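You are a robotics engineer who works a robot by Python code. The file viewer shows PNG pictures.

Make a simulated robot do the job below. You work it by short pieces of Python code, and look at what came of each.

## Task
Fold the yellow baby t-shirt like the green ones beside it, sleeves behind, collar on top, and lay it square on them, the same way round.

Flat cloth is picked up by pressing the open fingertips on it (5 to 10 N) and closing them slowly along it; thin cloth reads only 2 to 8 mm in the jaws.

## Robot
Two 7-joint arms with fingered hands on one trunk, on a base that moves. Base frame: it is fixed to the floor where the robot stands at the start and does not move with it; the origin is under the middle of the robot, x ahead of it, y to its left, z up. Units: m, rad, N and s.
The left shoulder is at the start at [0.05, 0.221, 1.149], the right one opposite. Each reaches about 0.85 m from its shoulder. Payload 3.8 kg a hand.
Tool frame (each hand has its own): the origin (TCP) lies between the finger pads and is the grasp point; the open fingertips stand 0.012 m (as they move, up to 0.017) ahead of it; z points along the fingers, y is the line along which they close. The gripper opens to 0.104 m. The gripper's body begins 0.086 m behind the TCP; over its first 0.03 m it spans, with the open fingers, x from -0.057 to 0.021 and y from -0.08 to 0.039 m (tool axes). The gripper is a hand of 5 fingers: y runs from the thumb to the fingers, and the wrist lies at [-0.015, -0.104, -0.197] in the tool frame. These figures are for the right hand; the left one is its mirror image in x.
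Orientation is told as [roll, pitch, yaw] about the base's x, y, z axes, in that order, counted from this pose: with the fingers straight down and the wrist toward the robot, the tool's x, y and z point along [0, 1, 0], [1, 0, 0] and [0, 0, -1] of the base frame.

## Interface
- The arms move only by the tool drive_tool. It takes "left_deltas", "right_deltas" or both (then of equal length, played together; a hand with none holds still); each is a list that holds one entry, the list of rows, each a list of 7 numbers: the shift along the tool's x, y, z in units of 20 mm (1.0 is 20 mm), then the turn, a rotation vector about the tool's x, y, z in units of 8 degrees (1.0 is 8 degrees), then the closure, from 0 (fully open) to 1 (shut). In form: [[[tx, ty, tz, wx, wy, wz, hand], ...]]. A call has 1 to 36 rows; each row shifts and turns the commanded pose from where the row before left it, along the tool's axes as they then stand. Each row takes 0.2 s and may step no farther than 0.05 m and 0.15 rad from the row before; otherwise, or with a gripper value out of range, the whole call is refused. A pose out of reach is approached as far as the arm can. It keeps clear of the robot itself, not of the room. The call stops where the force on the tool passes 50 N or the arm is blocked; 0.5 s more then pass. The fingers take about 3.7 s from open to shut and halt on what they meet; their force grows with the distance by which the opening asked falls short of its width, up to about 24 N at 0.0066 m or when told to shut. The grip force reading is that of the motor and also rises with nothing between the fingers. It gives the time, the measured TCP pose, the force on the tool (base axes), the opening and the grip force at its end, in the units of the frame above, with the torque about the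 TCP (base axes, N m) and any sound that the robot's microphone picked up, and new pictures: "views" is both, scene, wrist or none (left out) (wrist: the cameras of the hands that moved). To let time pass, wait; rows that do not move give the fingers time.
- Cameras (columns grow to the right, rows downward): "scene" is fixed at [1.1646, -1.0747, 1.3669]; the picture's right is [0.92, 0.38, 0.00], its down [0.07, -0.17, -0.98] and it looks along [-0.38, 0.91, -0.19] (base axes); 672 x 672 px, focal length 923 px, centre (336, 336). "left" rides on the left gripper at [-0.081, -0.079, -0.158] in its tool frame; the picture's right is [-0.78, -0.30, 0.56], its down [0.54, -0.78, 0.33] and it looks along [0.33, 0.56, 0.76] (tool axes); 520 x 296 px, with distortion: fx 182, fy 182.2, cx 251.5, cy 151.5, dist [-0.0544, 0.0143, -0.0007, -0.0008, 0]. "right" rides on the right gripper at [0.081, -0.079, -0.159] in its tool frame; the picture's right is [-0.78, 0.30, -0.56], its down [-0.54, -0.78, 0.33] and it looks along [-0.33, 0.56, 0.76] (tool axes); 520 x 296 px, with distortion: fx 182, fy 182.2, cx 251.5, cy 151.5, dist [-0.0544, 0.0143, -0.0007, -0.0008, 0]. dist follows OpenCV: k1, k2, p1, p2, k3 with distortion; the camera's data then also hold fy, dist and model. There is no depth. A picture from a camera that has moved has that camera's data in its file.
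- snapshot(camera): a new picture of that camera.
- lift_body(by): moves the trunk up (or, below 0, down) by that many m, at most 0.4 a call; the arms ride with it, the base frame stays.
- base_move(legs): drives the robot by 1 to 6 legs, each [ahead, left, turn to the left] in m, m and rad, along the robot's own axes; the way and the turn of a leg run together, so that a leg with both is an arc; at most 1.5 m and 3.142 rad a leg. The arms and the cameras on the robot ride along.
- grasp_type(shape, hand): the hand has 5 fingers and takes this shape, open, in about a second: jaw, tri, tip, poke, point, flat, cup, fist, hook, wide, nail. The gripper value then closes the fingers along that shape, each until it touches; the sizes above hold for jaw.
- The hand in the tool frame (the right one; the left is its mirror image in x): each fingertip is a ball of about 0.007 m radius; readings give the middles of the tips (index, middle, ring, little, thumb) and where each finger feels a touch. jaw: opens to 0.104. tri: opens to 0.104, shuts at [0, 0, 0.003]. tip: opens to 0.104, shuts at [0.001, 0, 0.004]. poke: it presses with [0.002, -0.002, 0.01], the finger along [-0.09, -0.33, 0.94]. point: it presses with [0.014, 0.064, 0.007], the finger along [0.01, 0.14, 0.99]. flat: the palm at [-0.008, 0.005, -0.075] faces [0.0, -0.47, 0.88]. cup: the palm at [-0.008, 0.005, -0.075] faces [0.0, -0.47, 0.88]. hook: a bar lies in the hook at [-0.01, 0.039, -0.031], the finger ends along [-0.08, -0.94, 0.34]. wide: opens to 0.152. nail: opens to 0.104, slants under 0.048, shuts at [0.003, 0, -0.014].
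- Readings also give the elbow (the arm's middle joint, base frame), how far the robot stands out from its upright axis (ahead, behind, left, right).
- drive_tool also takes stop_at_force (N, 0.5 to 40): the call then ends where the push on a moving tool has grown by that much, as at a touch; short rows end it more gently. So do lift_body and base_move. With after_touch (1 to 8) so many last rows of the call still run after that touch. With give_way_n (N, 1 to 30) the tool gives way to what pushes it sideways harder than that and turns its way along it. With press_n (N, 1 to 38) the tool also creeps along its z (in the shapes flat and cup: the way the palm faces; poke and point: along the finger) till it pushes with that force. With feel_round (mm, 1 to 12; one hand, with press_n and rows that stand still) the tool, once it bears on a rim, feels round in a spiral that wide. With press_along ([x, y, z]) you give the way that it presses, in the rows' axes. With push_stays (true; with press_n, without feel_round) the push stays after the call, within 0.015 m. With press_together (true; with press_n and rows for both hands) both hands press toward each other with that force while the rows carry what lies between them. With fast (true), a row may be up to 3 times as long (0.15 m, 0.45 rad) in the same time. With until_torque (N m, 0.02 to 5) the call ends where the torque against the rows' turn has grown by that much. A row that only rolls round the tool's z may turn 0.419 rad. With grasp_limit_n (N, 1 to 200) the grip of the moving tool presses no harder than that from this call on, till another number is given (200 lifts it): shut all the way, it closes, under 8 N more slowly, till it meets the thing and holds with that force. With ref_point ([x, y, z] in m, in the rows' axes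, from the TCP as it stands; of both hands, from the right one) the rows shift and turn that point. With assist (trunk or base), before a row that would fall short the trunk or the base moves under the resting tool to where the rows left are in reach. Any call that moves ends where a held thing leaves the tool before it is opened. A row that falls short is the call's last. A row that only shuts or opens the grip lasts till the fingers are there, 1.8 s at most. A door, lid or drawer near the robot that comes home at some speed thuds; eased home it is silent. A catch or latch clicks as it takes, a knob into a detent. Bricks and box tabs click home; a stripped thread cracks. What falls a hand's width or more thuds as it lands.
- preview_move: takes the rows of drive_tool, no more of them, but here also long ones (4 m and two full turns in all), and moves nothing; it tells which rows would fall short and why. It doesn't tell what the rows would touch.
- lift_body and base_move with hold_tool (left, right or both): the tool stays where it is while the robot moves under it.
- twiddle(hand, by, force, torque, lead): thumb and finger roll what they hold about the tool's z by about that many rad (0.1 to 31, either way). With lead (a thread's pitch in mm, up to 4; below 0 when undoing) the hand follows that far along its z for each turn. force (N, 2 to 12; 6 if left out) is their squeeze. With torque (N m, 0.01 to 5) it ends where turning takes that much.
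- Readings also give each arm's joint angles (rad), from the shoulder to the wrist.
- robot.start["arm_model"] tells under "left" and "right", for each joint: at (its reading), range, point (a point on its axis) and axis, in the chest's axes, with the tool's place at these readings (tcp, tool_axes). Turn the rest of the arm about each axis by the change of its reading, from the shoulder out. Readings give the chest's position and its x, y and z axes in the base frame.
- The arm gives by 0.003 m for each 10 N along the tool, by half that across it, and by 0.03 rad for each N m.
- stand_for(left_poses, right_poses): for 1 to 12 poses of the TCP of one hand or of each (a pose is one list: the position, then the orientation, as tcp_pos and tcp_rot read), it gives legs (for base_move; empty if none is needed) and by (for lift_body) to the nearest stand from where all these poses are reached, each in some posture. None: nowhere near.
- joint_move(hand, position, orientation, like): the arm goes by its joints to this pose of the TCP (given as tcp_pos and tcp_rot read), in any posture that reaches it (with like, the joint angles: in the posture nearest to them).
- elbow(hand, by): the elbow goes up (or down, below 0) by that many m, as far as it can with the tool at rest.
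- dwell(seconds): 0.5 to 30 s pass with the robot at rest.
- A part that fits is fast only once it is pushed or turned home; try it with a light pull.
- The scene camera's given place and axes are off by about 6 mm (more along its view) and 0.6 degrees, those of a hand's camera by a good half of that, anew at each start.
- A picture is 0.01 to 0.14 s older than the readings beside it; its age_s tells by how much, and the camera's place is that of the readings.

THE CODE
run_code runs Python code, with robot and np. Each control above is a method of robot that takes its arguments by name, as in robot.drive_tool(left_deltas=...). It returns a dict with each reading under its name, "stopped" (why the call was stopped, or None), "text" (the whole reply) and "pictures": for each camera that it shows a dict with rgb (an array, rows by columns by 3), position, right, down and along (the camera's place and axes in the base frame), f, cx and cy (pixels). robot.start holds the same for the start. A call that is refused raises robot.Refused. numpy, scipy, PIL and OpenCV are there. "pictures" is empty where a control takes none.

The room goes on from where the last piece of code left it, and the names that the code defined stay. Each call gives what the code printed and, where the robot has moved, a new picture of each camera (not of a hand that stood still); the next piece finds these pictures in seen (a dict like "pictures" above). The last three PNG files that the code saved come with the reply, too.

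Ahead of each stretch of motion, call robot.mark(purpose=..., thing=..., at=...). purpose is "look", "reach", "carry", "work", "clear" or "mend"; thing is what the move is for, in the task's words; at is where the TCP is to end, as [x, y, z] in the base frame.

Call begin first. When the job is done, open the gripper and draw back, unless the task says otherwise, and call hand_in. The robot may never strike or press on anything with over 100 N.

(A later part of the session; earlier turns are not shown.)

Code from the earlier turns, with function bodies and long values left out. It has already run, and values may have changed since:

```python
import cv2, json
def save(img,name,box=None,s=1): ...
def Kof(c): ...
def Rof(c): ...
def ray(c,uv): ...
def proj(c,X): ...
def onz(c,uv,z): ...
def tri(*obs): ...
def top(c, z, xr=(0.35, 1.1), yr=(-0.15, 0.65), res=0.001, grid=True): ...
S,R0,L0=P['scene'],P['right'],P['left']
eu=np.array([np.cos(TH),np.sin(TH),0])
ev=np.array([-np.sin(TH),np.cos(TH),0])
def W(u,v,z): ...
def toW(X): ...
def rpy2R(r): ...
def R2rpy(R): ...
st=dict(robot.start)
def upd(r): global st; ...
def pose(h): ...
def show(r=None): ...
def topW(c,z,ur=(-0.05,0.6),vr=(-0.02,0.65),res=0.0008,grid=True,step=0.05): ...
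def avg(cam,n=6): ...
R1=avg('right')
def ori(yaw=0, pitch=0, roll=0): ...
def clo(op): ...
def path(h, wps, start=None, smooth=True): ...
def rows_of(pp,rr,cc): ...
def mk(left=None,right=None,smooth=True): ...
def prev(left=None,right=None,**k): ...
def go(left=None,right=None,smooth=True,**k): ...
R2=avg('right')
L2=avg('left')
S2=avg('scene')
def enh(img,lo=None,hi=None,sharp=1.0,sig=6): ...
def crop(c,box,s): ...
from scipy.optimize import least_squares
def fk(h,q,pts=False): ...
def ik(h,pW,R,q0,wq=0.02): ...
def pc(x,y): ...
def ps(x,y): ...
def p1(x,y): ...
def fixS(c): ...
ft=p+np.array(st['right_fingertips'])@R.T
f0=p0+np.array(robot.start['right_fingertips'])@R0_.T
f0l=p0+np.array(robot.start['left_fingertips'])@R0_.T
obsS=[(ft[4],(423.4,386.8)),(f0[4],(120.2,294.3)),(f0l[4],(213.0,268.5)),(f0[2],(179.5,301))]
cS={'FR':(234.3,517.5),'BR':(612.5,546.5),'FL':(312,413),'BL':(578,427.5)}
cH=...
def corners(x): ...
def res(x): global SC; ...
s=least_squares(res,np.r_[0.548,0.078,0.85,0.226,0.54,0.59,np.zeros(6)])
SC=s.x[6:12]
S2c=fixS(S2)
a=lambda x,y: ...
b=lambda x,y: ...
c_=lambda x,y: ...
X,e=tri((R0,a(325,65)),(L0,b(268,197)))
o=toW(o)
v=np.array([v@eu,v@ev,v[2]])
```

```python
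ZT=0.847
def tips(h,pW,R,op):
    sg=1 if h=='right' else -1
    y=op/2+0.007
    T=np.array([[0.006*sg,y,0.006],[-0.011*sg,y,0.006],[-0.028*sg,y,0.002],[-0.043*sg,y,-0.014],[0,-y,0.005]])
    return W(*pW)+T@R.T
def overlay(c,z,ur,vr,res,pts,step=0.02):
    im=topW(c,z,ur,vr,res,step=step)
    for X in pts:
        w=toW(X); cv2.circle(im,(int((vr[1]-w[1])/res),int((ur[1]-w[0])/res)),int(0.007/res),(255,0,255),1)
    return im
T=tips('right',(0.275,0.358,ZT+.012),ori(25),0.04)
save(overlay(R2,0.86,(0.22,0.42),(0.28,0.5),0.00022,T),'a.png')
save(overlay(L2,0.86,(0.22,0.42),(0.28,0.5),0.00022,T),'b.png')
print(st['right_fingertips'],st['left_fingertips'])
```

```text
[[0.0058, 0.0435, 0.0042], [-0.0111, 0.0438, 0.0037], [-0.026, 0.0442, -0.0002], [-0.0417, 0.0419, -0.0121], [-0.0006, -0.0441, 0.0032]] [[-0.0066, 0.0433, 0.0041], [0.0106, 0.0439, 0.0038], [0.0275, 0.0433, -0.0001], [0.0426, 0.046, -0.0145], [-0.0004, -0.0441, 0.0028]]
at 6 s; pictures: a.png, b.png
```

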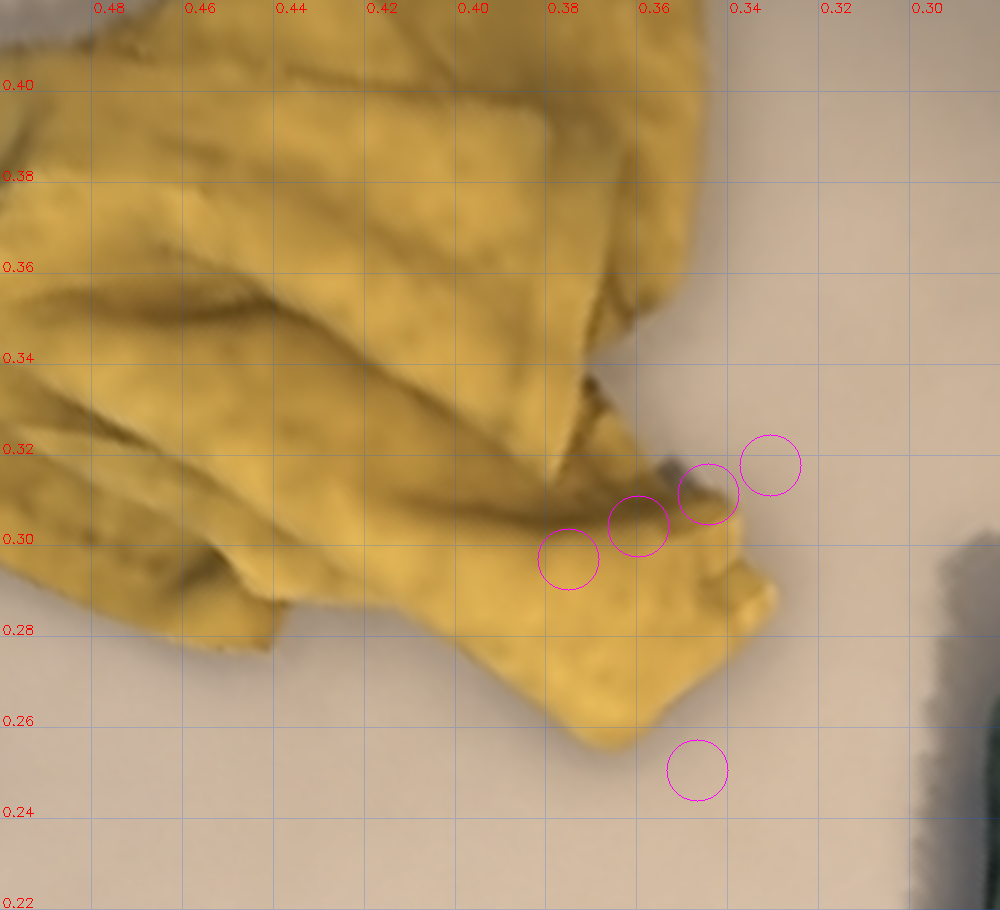

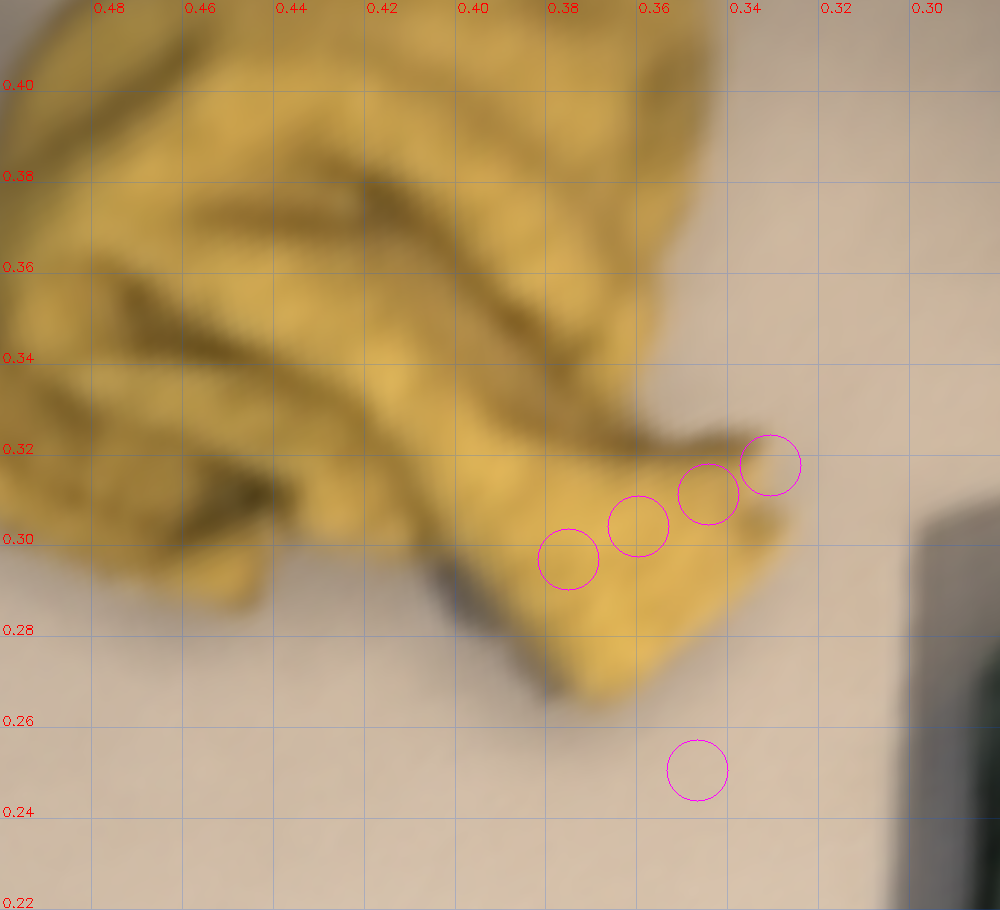

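```python
robot.mark(purpose='reach',thing='yellow baby t-shirt',at=W(0.276,0.356,0.86).tolist())
r=upd(robot.base_move(legs=[[0.032,0.048,-0.01]]))
print(r['stopped'],r['robot x, y, heading'],toW([*r['robot x, y, heading'][:2],0]));show()
r=go(right=[((0.276,0.356,0.895),ori(22),clo(0.04),7)])
R3=avg('right',3);S3=fixS(avg('scene',3))
p,R=pose('right');T=p+np.array(st['right_fingertips'])@R.T
save(overlay(R3,0.86,(0.22,0.42),(0.28,0.5),0.00022,T),'a.png')
save(crop(S3,(400,370,560,480),6),'b.png')
print(toW(T).round(3),proj(S3,T).round(1))
```

```text
stopped in leg 1: the robot was blocked (base on something outside, ahead, 0.26 m up); the commanded pose is now the measured one [0.1289, 0.3803, 0.225] [-0.3407028   0.38852503  0.        ]
t 10.0 stopped stopped in leg 1: the robot was blocked (base on something outside, ahead, 0.26 m up); the commanded pose is now the measured one
left W [0.2141 0.6384 1.028 ] rpyW [ -0.3   0.2 -35.2] F [-0.2, -0.3, -0.5] open 0.0727 gf 0.0 q [1.278, 1.056, -0.801, 1.74, 1.445, -1.339, -0.037] elb [-0.13  0.85  1.1 ]
right W [0.3075 0.343  0.9837] rpyW [-0.1 -4.9 12. ] F [0.3, 0.4, -0.1] open 0.0747 gf 0.1 q [1.829, 0.496, -1.669, 1.466, -2.023, 1.037, -2.224] elb [-0.02  0.05  1.18]
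right_deltas 7 max step 0.014 rot 0.028
t 12.7 stopped None
left W [0.2132 0.6373 1.029 ] rpyW [ -0.3   0.1 -35.2] F [0.3, -0.2, 0.0] open 0.0727 gf 0.0 q [1.278, 1.056, -0.801, 1.74, 1.445, -1.339, -0.037] elb [-0.13  0.85  1.1 ]
right W [0.2745 0.3555 0.8957] rpyW [ 0.3 -0.2 21.9] F [1.0, 0.4, 0.0] open 0.0391 gf 0.0 q [1.7, 0.508, -1.717, 1.497, -2.016, 0.909, -2.349] elb [-0.02  0.05  1.14]
right joints allow a turn about the tool's z of: [1.745, -0.349]
stops so far: 1
[[0.297 0.371 0.892]
 [0.304 0.355 0.893]
 [0.31  0.341 0.896]
 [0.319 0.327 0.907]
 [0.249 0.345 0.892]] [[447.  427.8]
 [450.4 430.2]
 [453.6 430.8]
 [458.4 427.2]
 [419.4 430.1]]
at 13 s; pictures: scene, right, left, a.png, b.png
```

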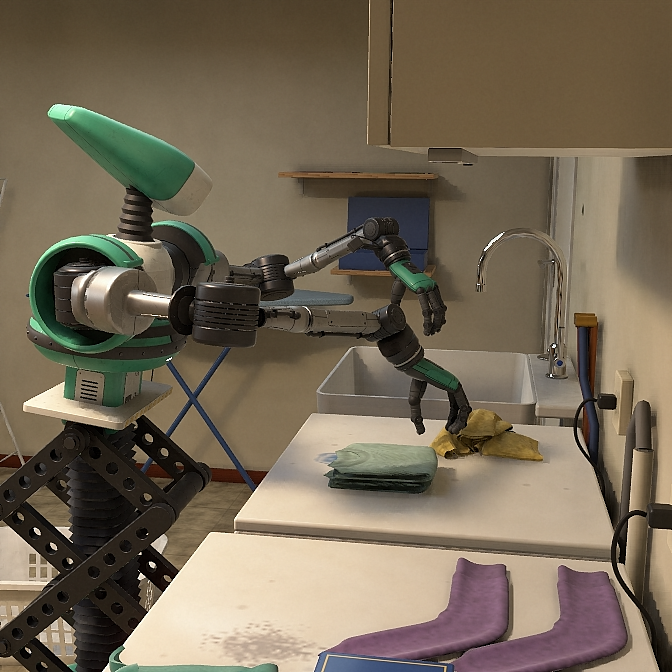

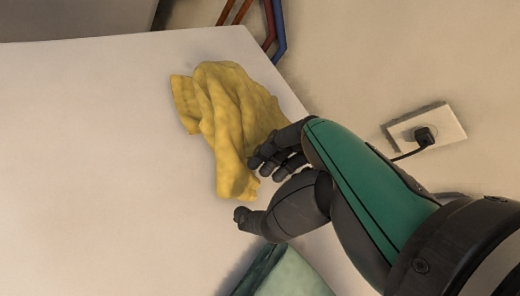

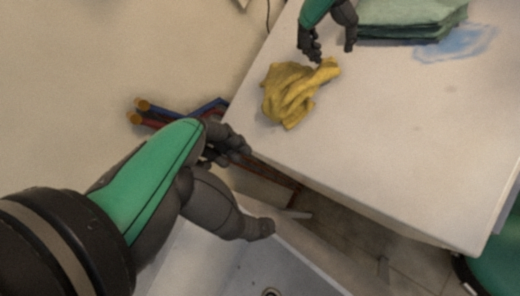

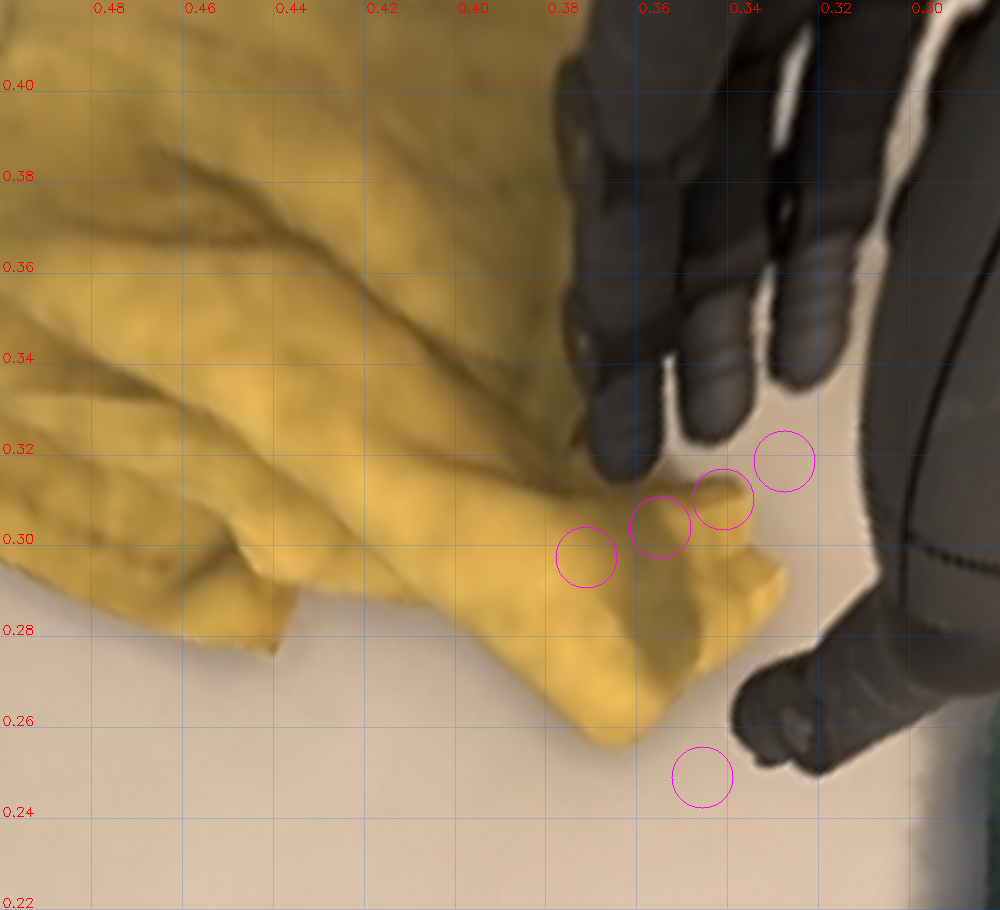

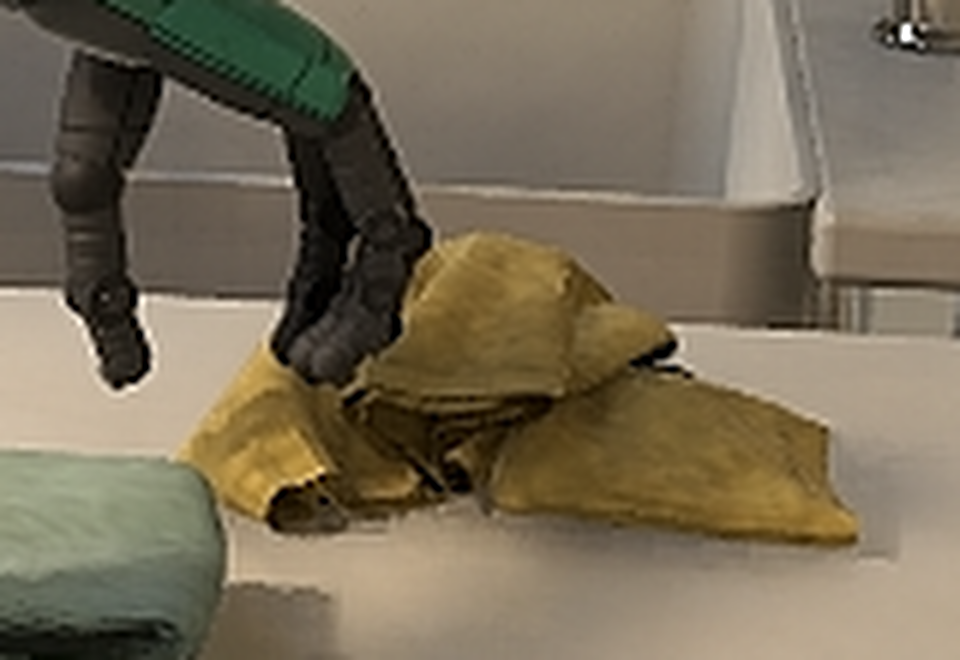

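```python
robot.mark(purpose='reach',thing='yellow baby t-shirt (hem corner)',at=W(0.274,0.356,0.86).tolist())
r=go(right=[((0.274,0.356,0.85),None,None,6)],stop_at_force=4)
print(r['text'])
```

```text
right_deltas 6 max step 0.008 rot 0.0
t 15.2 stopped stopped in row 6 (right hand): the force on the tool changed by as much as was asked; the commanded pose now lies on the row's line, as far along as the tool got
left W [0.2131 0.6373 1.029 ] rpyW [ -0.3   0.2 -35.2] F [0.1, -0.2, -0.3] open 0.0727 gf 0.0 q [1.278, 1.056, -0.801, 1.74, 1.445, -1.339, -0.037] elb [-0.13  0.85  1.1 ]
right W [0.2741 0.3562 0.8584] rpyW [ 0.3 -0.4 21.9] F [0.5, -0.2, 1.1] open 0.0398 gf 0.1 q [1.641, 0.492, -1.744, 1.47, -2.082, 0.853, -2.314] elb [-0.02  0.05  1.13]
right joints allow a turn about the tool's z of: [1.745, -0.349]
stops so far: 1
stopped in row 6 (right hand): the force on the tool changed by as much as was asked; the commanded pose now lies on the row's line, as far along as the tool got
t: 15.2
left_tcp_pos: [0.6129, 0.7469, 1.029]
left_tcp_rot: [-0.005, 0.003, -0.388]
left_force: [0.1, -0.2, -0.3]
left_moment: [0.02, -0.01, 0.01]
left_opening: 0.0727
left_gripper_force: 0.0
left_shape: jaw
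left_fingertips: [[-0.0066, 0.0433, 0.0041], [0.0106, 0.0439, 0.0038], [0.0275, 0.0433, -0.0001], [0.0426, 0.046, -0.0145], [-0.0004, -0.0441, 0.0028]]
left_joint angles: [1.278, 1.056, -0.801, 1.74, 1.445, -1.339, -0.037]
left_elbow: [0.2281, 0.876, 1.1]
right_tcp_pos: [0.7353, 0.4866, 0.8584]
right_tcp_rot: [0.005, -0.007, 0.609]
right_force: [0.5, -0.2, 1.1]
right_moment: [0.0, 0.03, 0.01]
right_opening: 0.0398
right_gripper_force: 0.1
right_shape: jaw
right_fingertips: [[0.0058, 0.0269, 0.0038], [-0.0119, 0.027, 0.0031], [-0.0269, 0.0275, -0.0002], [-0.0424, 0.0304, -0.0113], [0.0001, -0.0275, 0.0032]]
right_joint angles: [1.641, 0.492, -1.744, 1.47, -2.082, 0.853, -2.314]
right_elbow: [0.518, 0.123, 1.1251]
right joints allow a turn about the tool's z of: [1.745, -0.349]
trunk travel left (down, up): [-0.227, 0.229]
robot x, y, heading: [0.1294, 0.3801, 0.225]
stands out: [0.68, 0.36, 0.54, 0.41]
chest position: [0.1414, 0.3789, 1.1544]
chest axes: [[0.9654, 0.2208, -0.1385], [-0.223, 0.9748, 0.0], [0.135, 0.0309, 0.9904]]
stops so far: 1
stopped in row 6 (right hand): the force on the tool changed by as much as was asked; the commanded pose now lies on the row's line, as far along as the tool got
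at 15 s; pictures: scene, right
```

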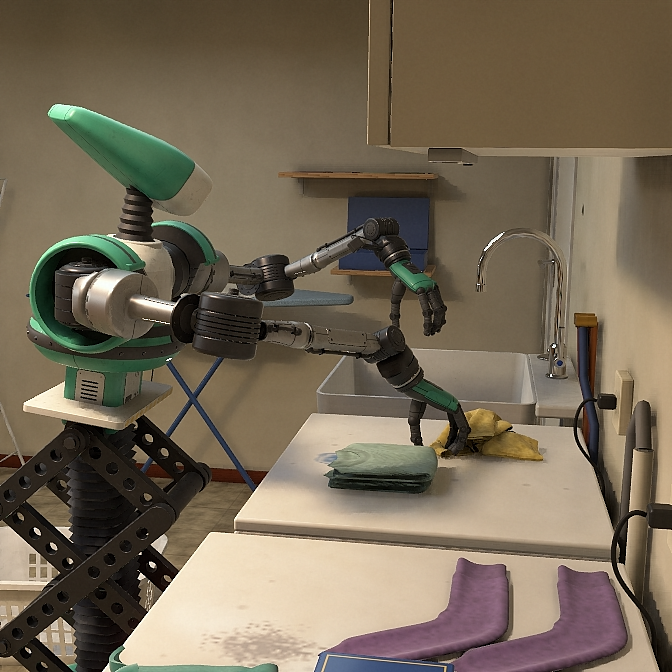

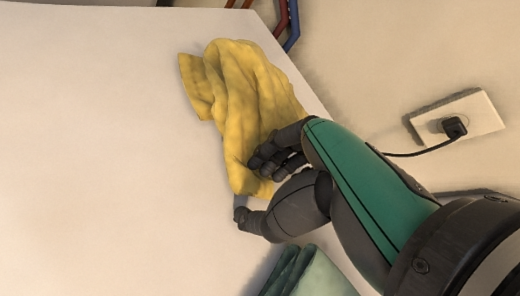

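```python
r=go(right=[(None,None,None,2),(None,None,1.0,8),(None,None,1.0,2)],press_n=5)
print(r['right_fingertips'])
R4=r['pictures'].get('right') or avg('right',1)
save(crop(R4,(170,90,330,250),6),'a.png')
save(crop(avg('scene',2),(400,370,560,480),6),'b.png')
```

```text
right_deltas 12 max step 0.0 rot 0.0
t 19.1 stopped None
left W [0.2128 0.6375 1.0294] rpyW [ -0.2   0.1 -35.2] F [0.0, -0.1, -0.2] open 0.0727 gf 0.0 q [1.278, 1.056, -0.801, 1.74, 1.445, -1.339, -0.037] elb [-0.13  0.85  1.1 ]
right W [0.273  0.3566 0.8577] rpyW [ 0.1 -0.2 21.9] F [-0.2, 0.3, 5.4] open 0.0058 gf 23.5 q [1.639, 0.489, -1.745, 1.468, -2.082, 0.857, -2.316] elb [-0.02  0.05  1.12]
left_mean force: [0.14, -0.18, -0.19]
right_mean force: [0.68, -0.1, 4.61]
right joints allow a turn about the tool's z of: [1.745, -0.349]
stops so far: 1
[[0.0065, 0.0131, 0.0041], [-0.0102, 0.0071, 0.0019], [-0.027, 0.006, -0.0006], [-0.0418, 0.0071, -0.0126], [0.0022, 0.0007, -0.0003]]
at 19 s; pictures: scene, right, a.png, b.png
```

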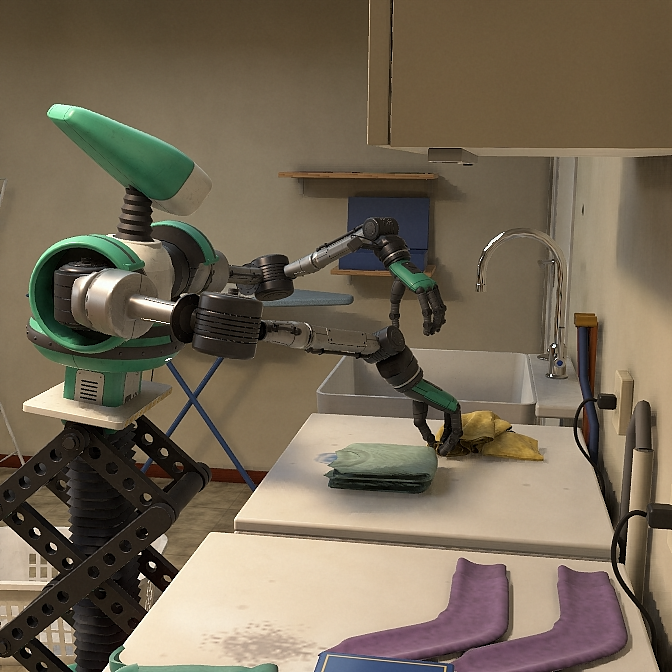

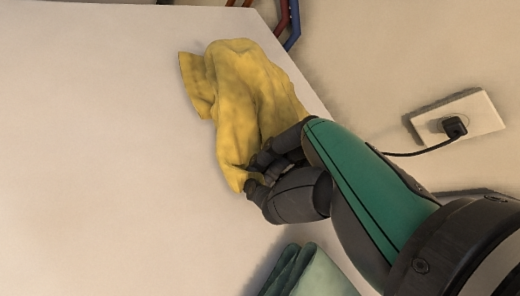

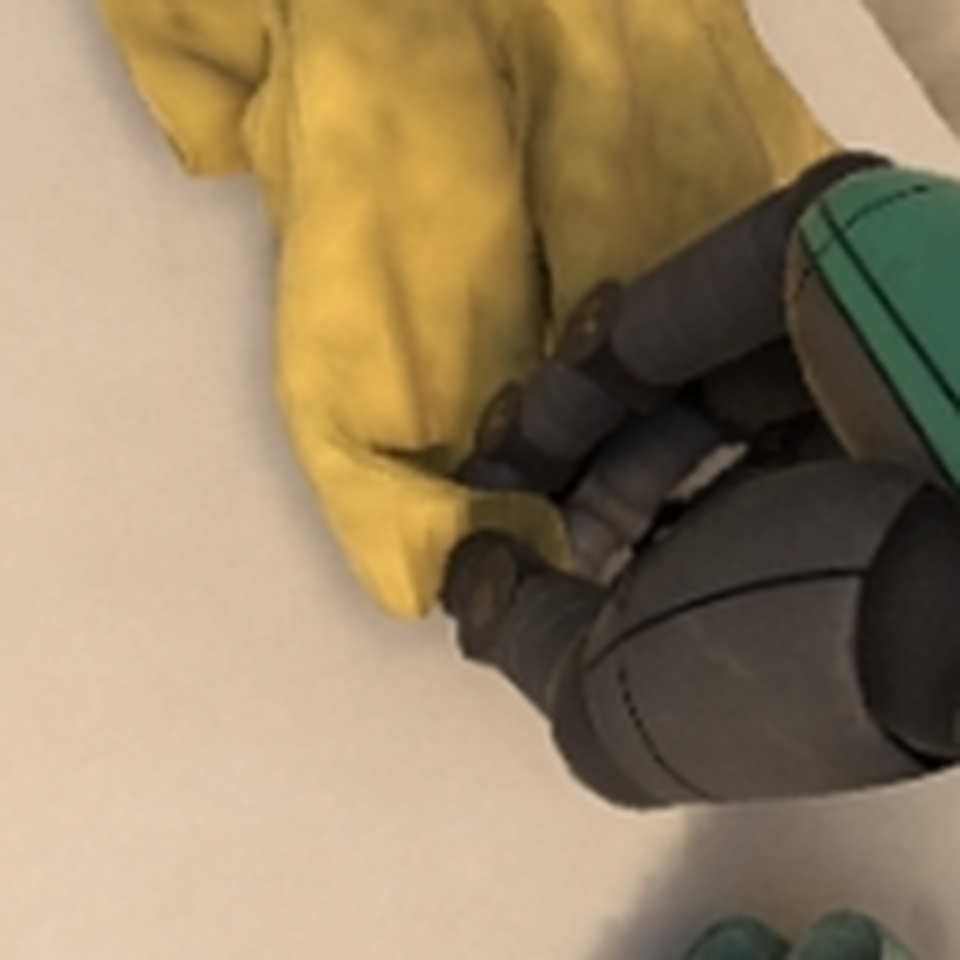

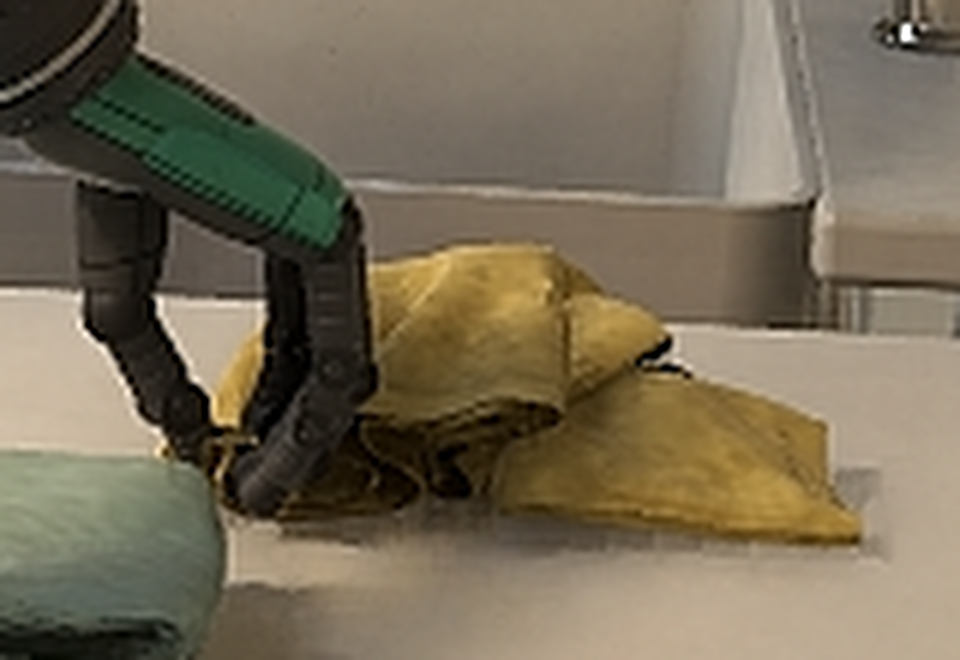

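```python
robot.mark(purpose='work',thing='yellow baby t-shirt (spread the hem)',at=W(0.09,0.385,0.90).tolist())
r=go(right=[((0.265,0.36,0.885),None,None,3),((0.19,0.375,0.905),None,None,4),((0.09,0.385,0.90),ori(15),None,6)])
def look(zs=0.855,ur=(0.0,0.55),vr=(0.1,0.65),res=0.00055,box=(290,380,570,510),s=4):
    global Rn,Ln,Sn
    Rn=avg('right',3);Ln=avg('left',4);Sn=fixS(avg('scene',3))
    save(topW(Rn,zs,ur,vr,res),'a.png');save(topW(Ln,zs,ur,vr,res),'b.png');save(crop(Sn,box,s),'c.png')
look()
```

```text
right_deltas 13 max step 0.024 rot 0.02
t 22.3 stopped None
left W [0.2135 0.6372 1.0289] rpyW [ -0.3   0.2 -35.2] F [0.1, -0.1, 0.1] open 0.0727 gf 0.1 q [1.278, 1.056, -0.801, 1.74, 1.445, -1.339, -0.037] elb [-0.13  0.85  1.1 ]
right W [0.0905 0.3833 0.8969] rpyW [-0.1  0.1 15. ] F [0.4, -0.2, -0.1] open 0.0057 gf 23.3 q [1.703, 0.618, -1.74, 2.185, -2.321, 1.307, -1.695] elb [-0.03  0.02  1.14]
right joints allow a turn about the tool's z of: [5.236, -0.873]
stops so far: 1
at 23 s; pictures: scene, right, a.png, b.png, c.png
```

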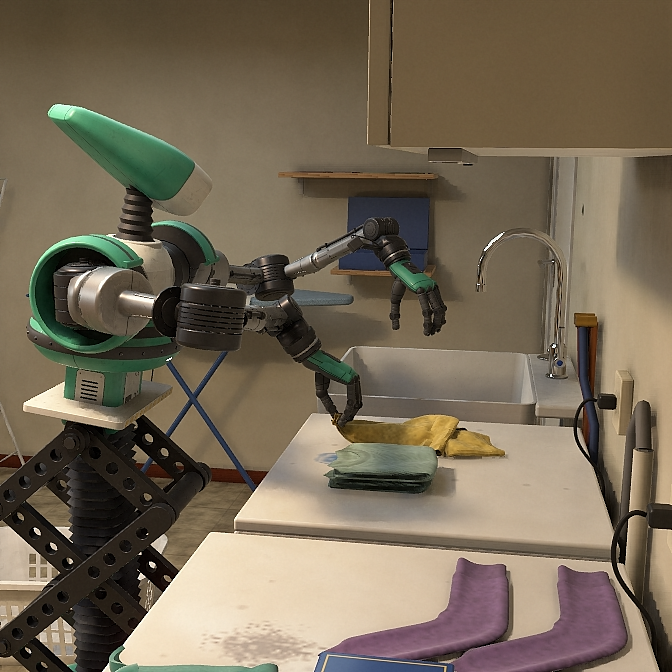

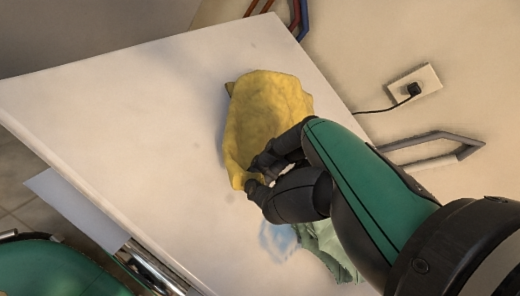

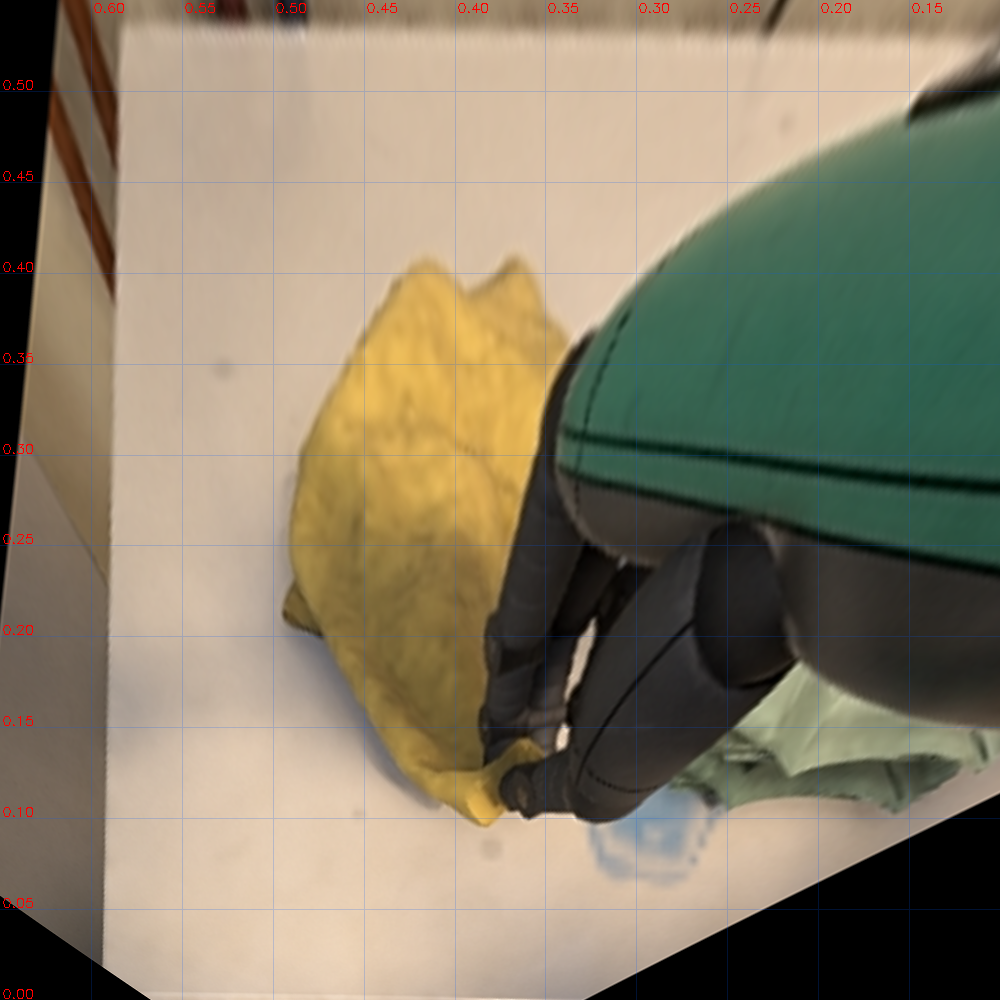

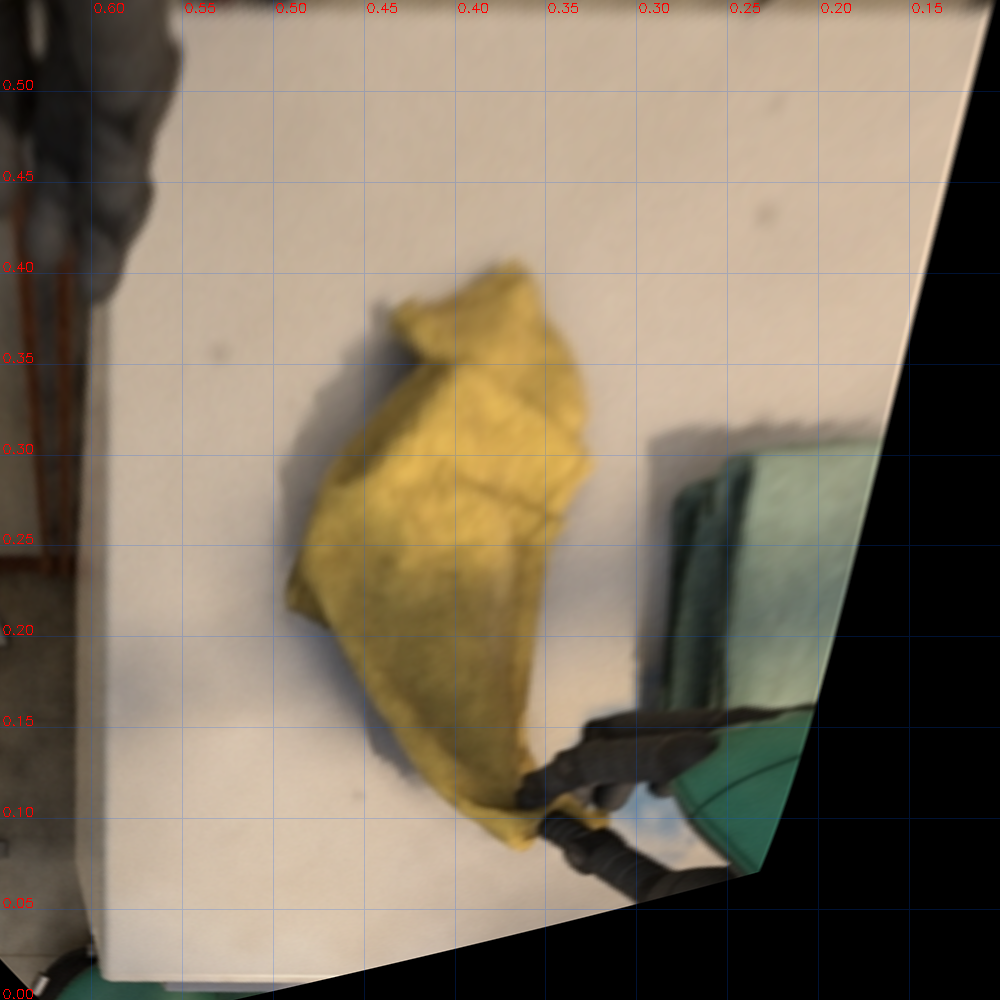

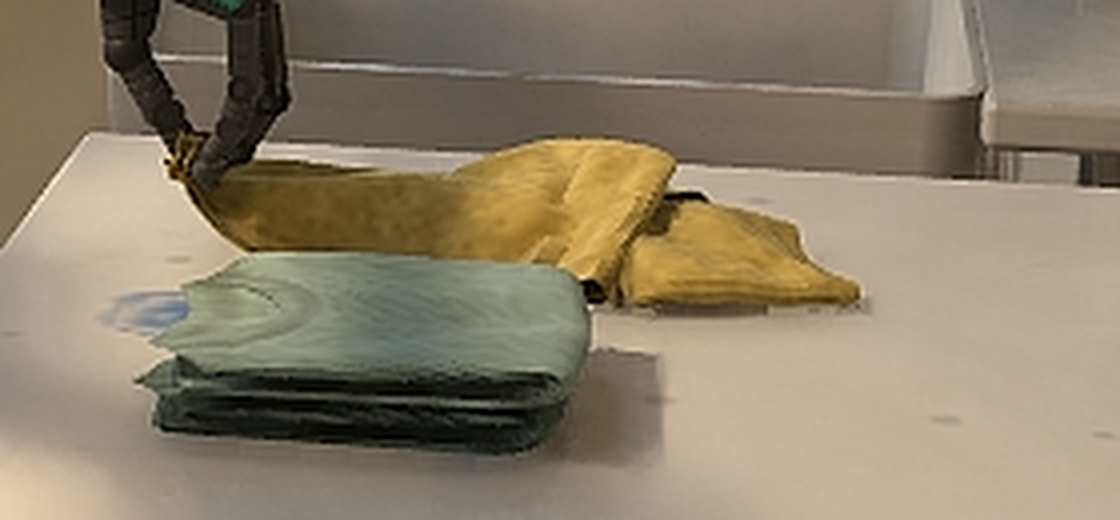

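```python
save(crop(Sn,(410,405,520,470),10),'c.png')
save(crop(Ln,(240,10,400,130),7),'b.png')
r=prev(left=[((0.26,0.48,0.99),ori(-48),clo(0.05),6),((0.278,0.352,0.91),ori(-55),clo(0.04),6),((0.278,0.352,0.86),None,None,3)])
```

```text
left_deltas 15 max step 0.031 rot 0.037
every row is in reach
left fingertips at the last pose, as now bent (base frame): [[0.768, 0.45, 0.856], [0.78, 0.462, 0.857], [0.791, 0.474, 0.861], [0.803, 0.484, 0.875], [0.707, 0.513, 0.857]]
at 23 s; pictures: scene, c.png, b.png
```

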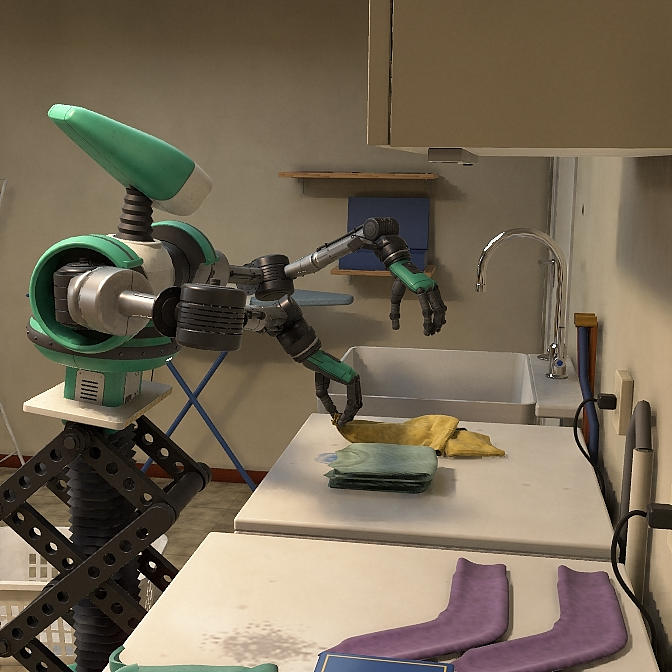

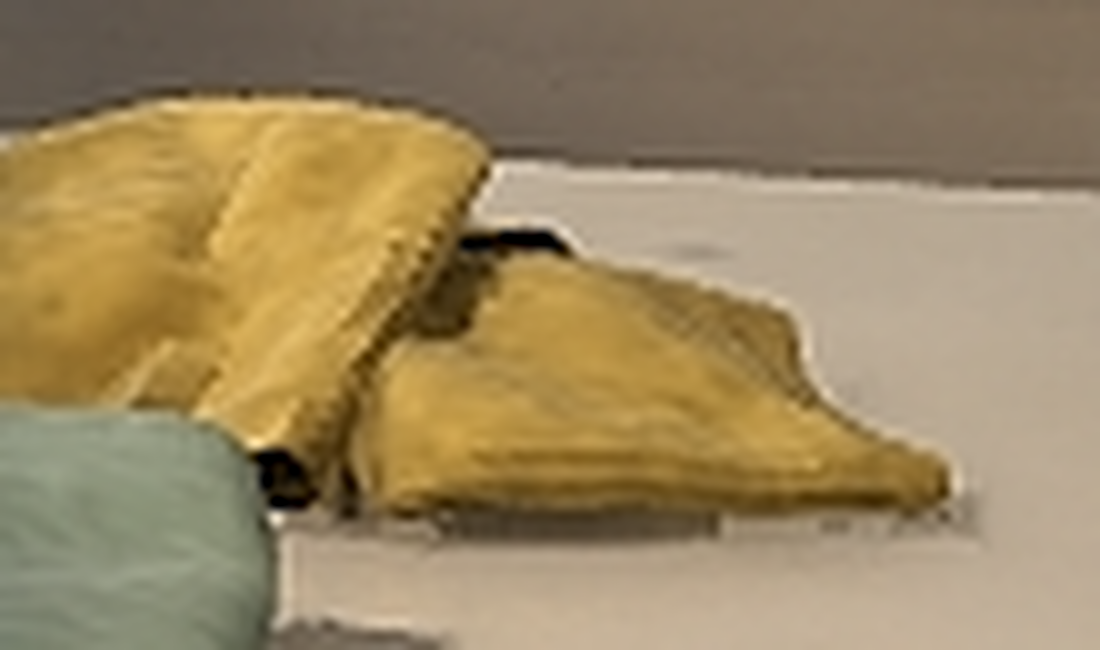

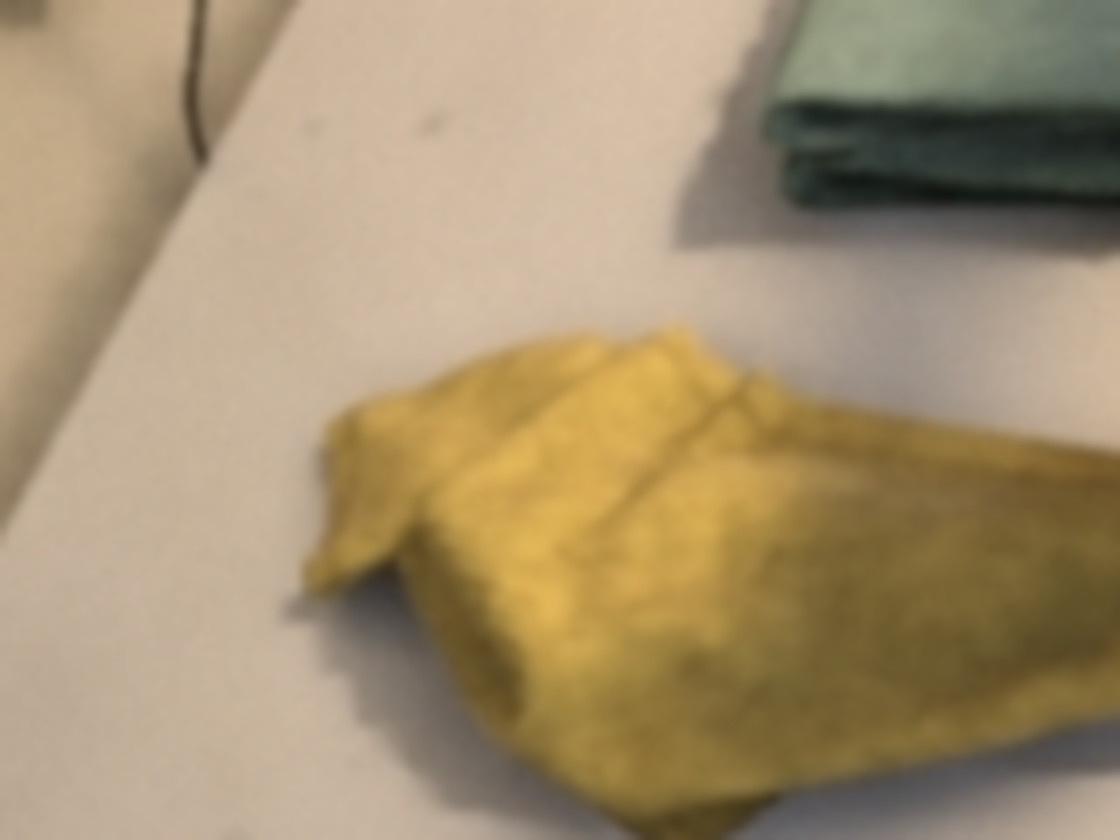

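```python
robot.mark(purpose='reach',thing='yellow baby t-shirt (other hem corner)',at=W(0.275,0.345,0.86).tolist())
r=go(left=[((0.255,0.47,0.985),ori(-50),clo(0.05),6),((0.275,0.347,0.905),ori(-62),clo(0.036),7)])
Ln=avg('left',4);Sn=fixS(avg('scene',3));Rn=avg('right',3)
p,R=pose('left');T=p+np.array(st['left_fingertips'])@R.T;print(toW(T).round(3),proj(Sn,T).round(1))
save(overlay(Ln,0.857,(0.2,0.4),(0.25,0.47),0.00022,T),'a.png')
save(crop(Sn,(390,390,520,480),8),'b.png')
```

```text
left_deltas 13 max step 0.034 rot 0.043
t 25.7 stopped None
left W [0.275  0.3471 0.9052] rpyW [  0.1   0.2 -62.1] F [0.1, -0.1, -0.1] open 0.0379 gf 0.0 q [1.33, 0.239, -1.063, 1.141, 1.265, -1.155, -0.351] elb [-0.01  0.65  1.06]
right W [0.0906 0.3835 0.8973] rpyW [-0.1  0.1 15.1] F [0.4, -0.1, -0.1] open 0.0057 gf 24.3 q [1.705, 0.618, -1.74, 2.185, -2.32, 1.307, -1.696] elb [-0.03  0.02  1.14]
left joints allow a turn about the tool's z of: [0.524, -2.269]
stops so far: 1
[[0.281 0.322 0.902]
 [0.296 0.329 0.901]
 [0.31  0.337 0.905]
 [0.326 0.342 0.918]
 [0.262 0.37  0.902]] [[436.9 429.6]
 [445.5 429.3]
 [453.9 426.3]
 [463.2 419.1]
 [427.8 421.6]]
at 26 s; pictures: scene, left, a.png, b.png
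```

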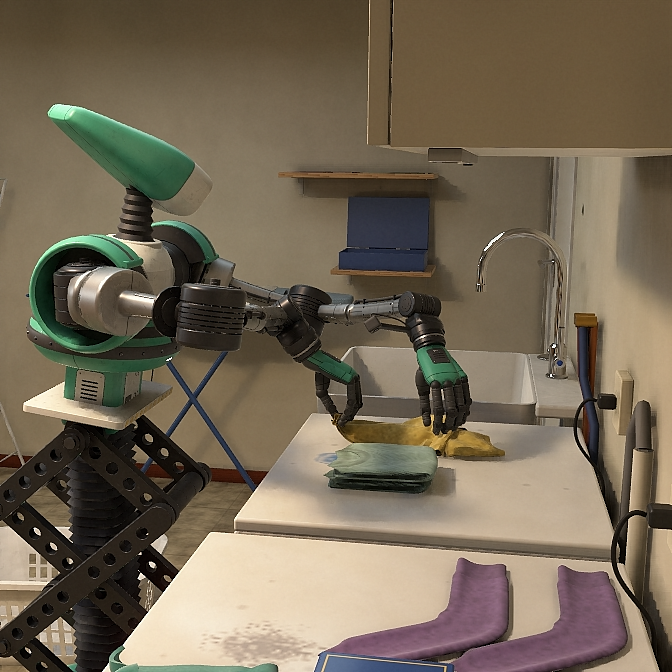

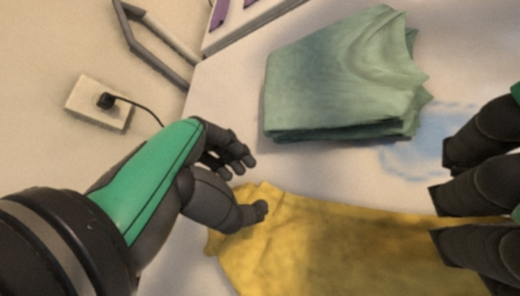

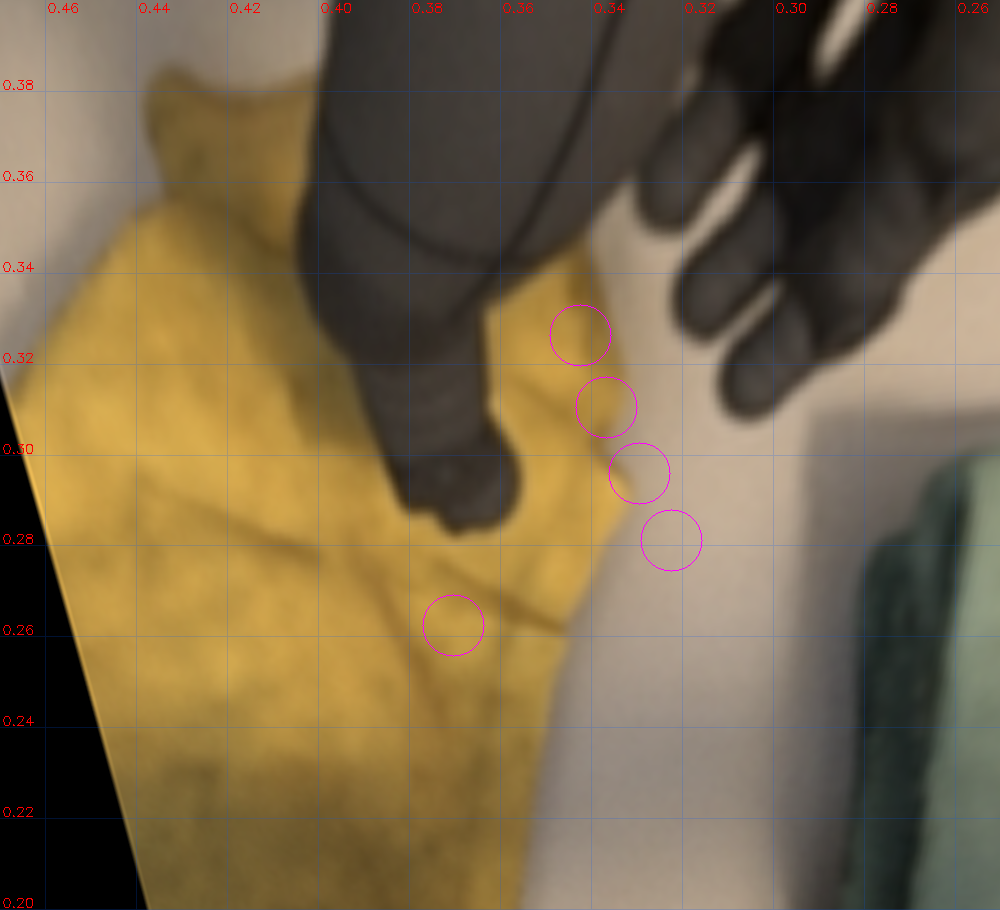

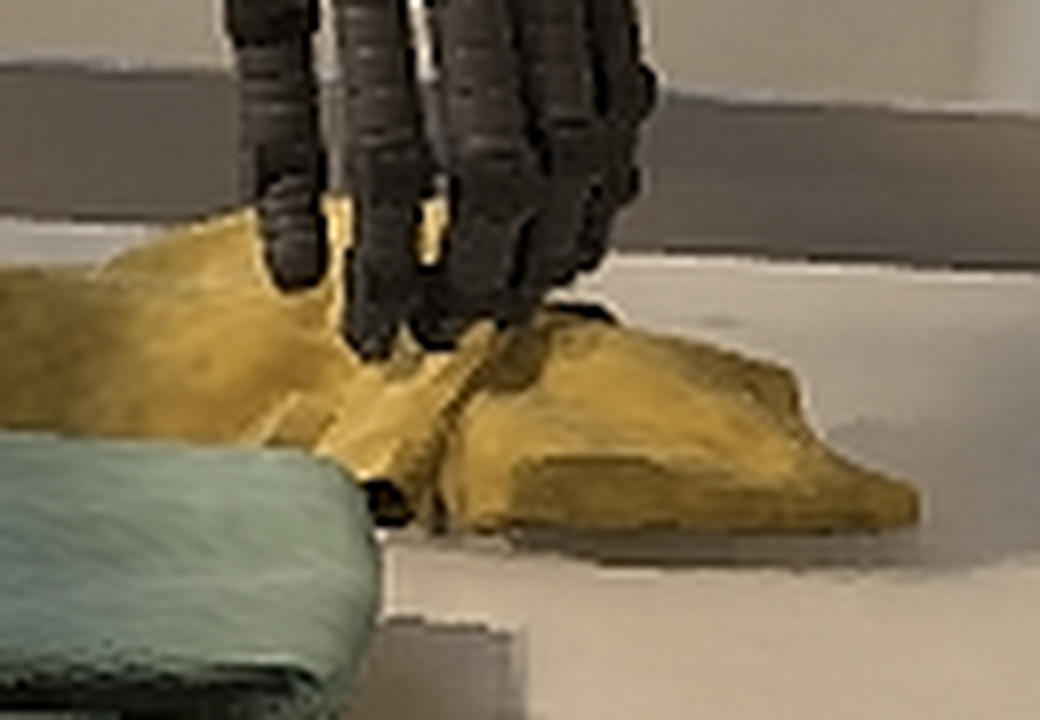

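```python
def pinch(hs,press=5,n=8):
    a={h:[(None,None,None,1),(None,None,1.0,n),(None,None,1.0,2)] for h in hs}
    return go(**a,press_n=press)
r=go(left=[((0.276,0.35,0.85),None,None,7)],stop_at_force=3.5)
r=pinch(['left'])
print(r['left_fingertips'])
Ln=avg('left',3);Sn=fixS(avg('scene',3))
save(crop(Ln,(170,90,330,250),6),'a.png');save(crop(Sn,(390,390,520,480),8),'b.png')
```

```text
left_deltas 7 max step 0.008 rot 0.0
t 28.5 stopped stopped in row 7 (left hand): the force on the tool changed by as much as was asked; the commanded pose now lies on the row's line, as far along as the tool got
left W [0.276  0.3495 0.8588] rpyW [  0.1   0.3 -61.9] F [0.2, -0.2, 0.4] open 0.0318 gf 8.2 q [1.26, 0.23, -1.072, 1.1, 1.241, -1.086, -0.403] elb [-0.02  0.65  1.04]
right W [0.0907 0.3834 0.8971] rpyW [-0.1  0.1 15. ] F [0.6, -0.1, -0.4] open 0.0057 gf 23.8 q [1.705, 0.618, -1.74, 2.185, -2.32, 1.307, -1.696] elb [-0.03  0.02  1.14]
left joints allow a turn about the tool's z of: [0.524, -2.094]
stops so far: 1
stopped in row 7 (left hand): the force on the tool changed by as much as was asked; the commanded pose now lies on the row's line, as far along as the tool got
left_deltas 11 max step 0.0 rot 0.0
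t 32.9 stopped None
left W [0.2765 0.3492 0.8573] rpyW [  0.1  -0.3 -61.9] F [2.3, 0.2, 6.4] open 0.0066 gf 23.8 q [1.251, 0.232, -1.068, 1.101, 1.239, -1.075, -0.407] elb [-0.02  0.65  1.03]
right W [0.0905 0.3835 0.8973] rpyW [-0.1  0.1 15. ] F [0.4, -0.1, -0.5] open 0.0057 gf 24.0 q [1.705, 0.618, -1.74, 2.185, -2.32, 1.307, -1.696] elb [-0.03  0.02  1.14]
left_mean force: [0.58, -0.27, 4.65]
left_touch: [[-0.0082, 0.0098, 0.0114], -, -, -, -]
right_mean force: [0.42, 0.02, -0.41]
left joints allow a turn about the tool's z of: [0.524, -2.094]
stops so far: 1
[[-0.0074, 0.0109, 0.0024], [0.0124, 0.0097, 0.0021], [0.0271, 0.0085, 0.0005], [0.0432, 0.0081, -0.0122], [-0.0002, 0.0011, 0.0002]]
at 33 s; pictures: scene, left, a.png, b.png
```

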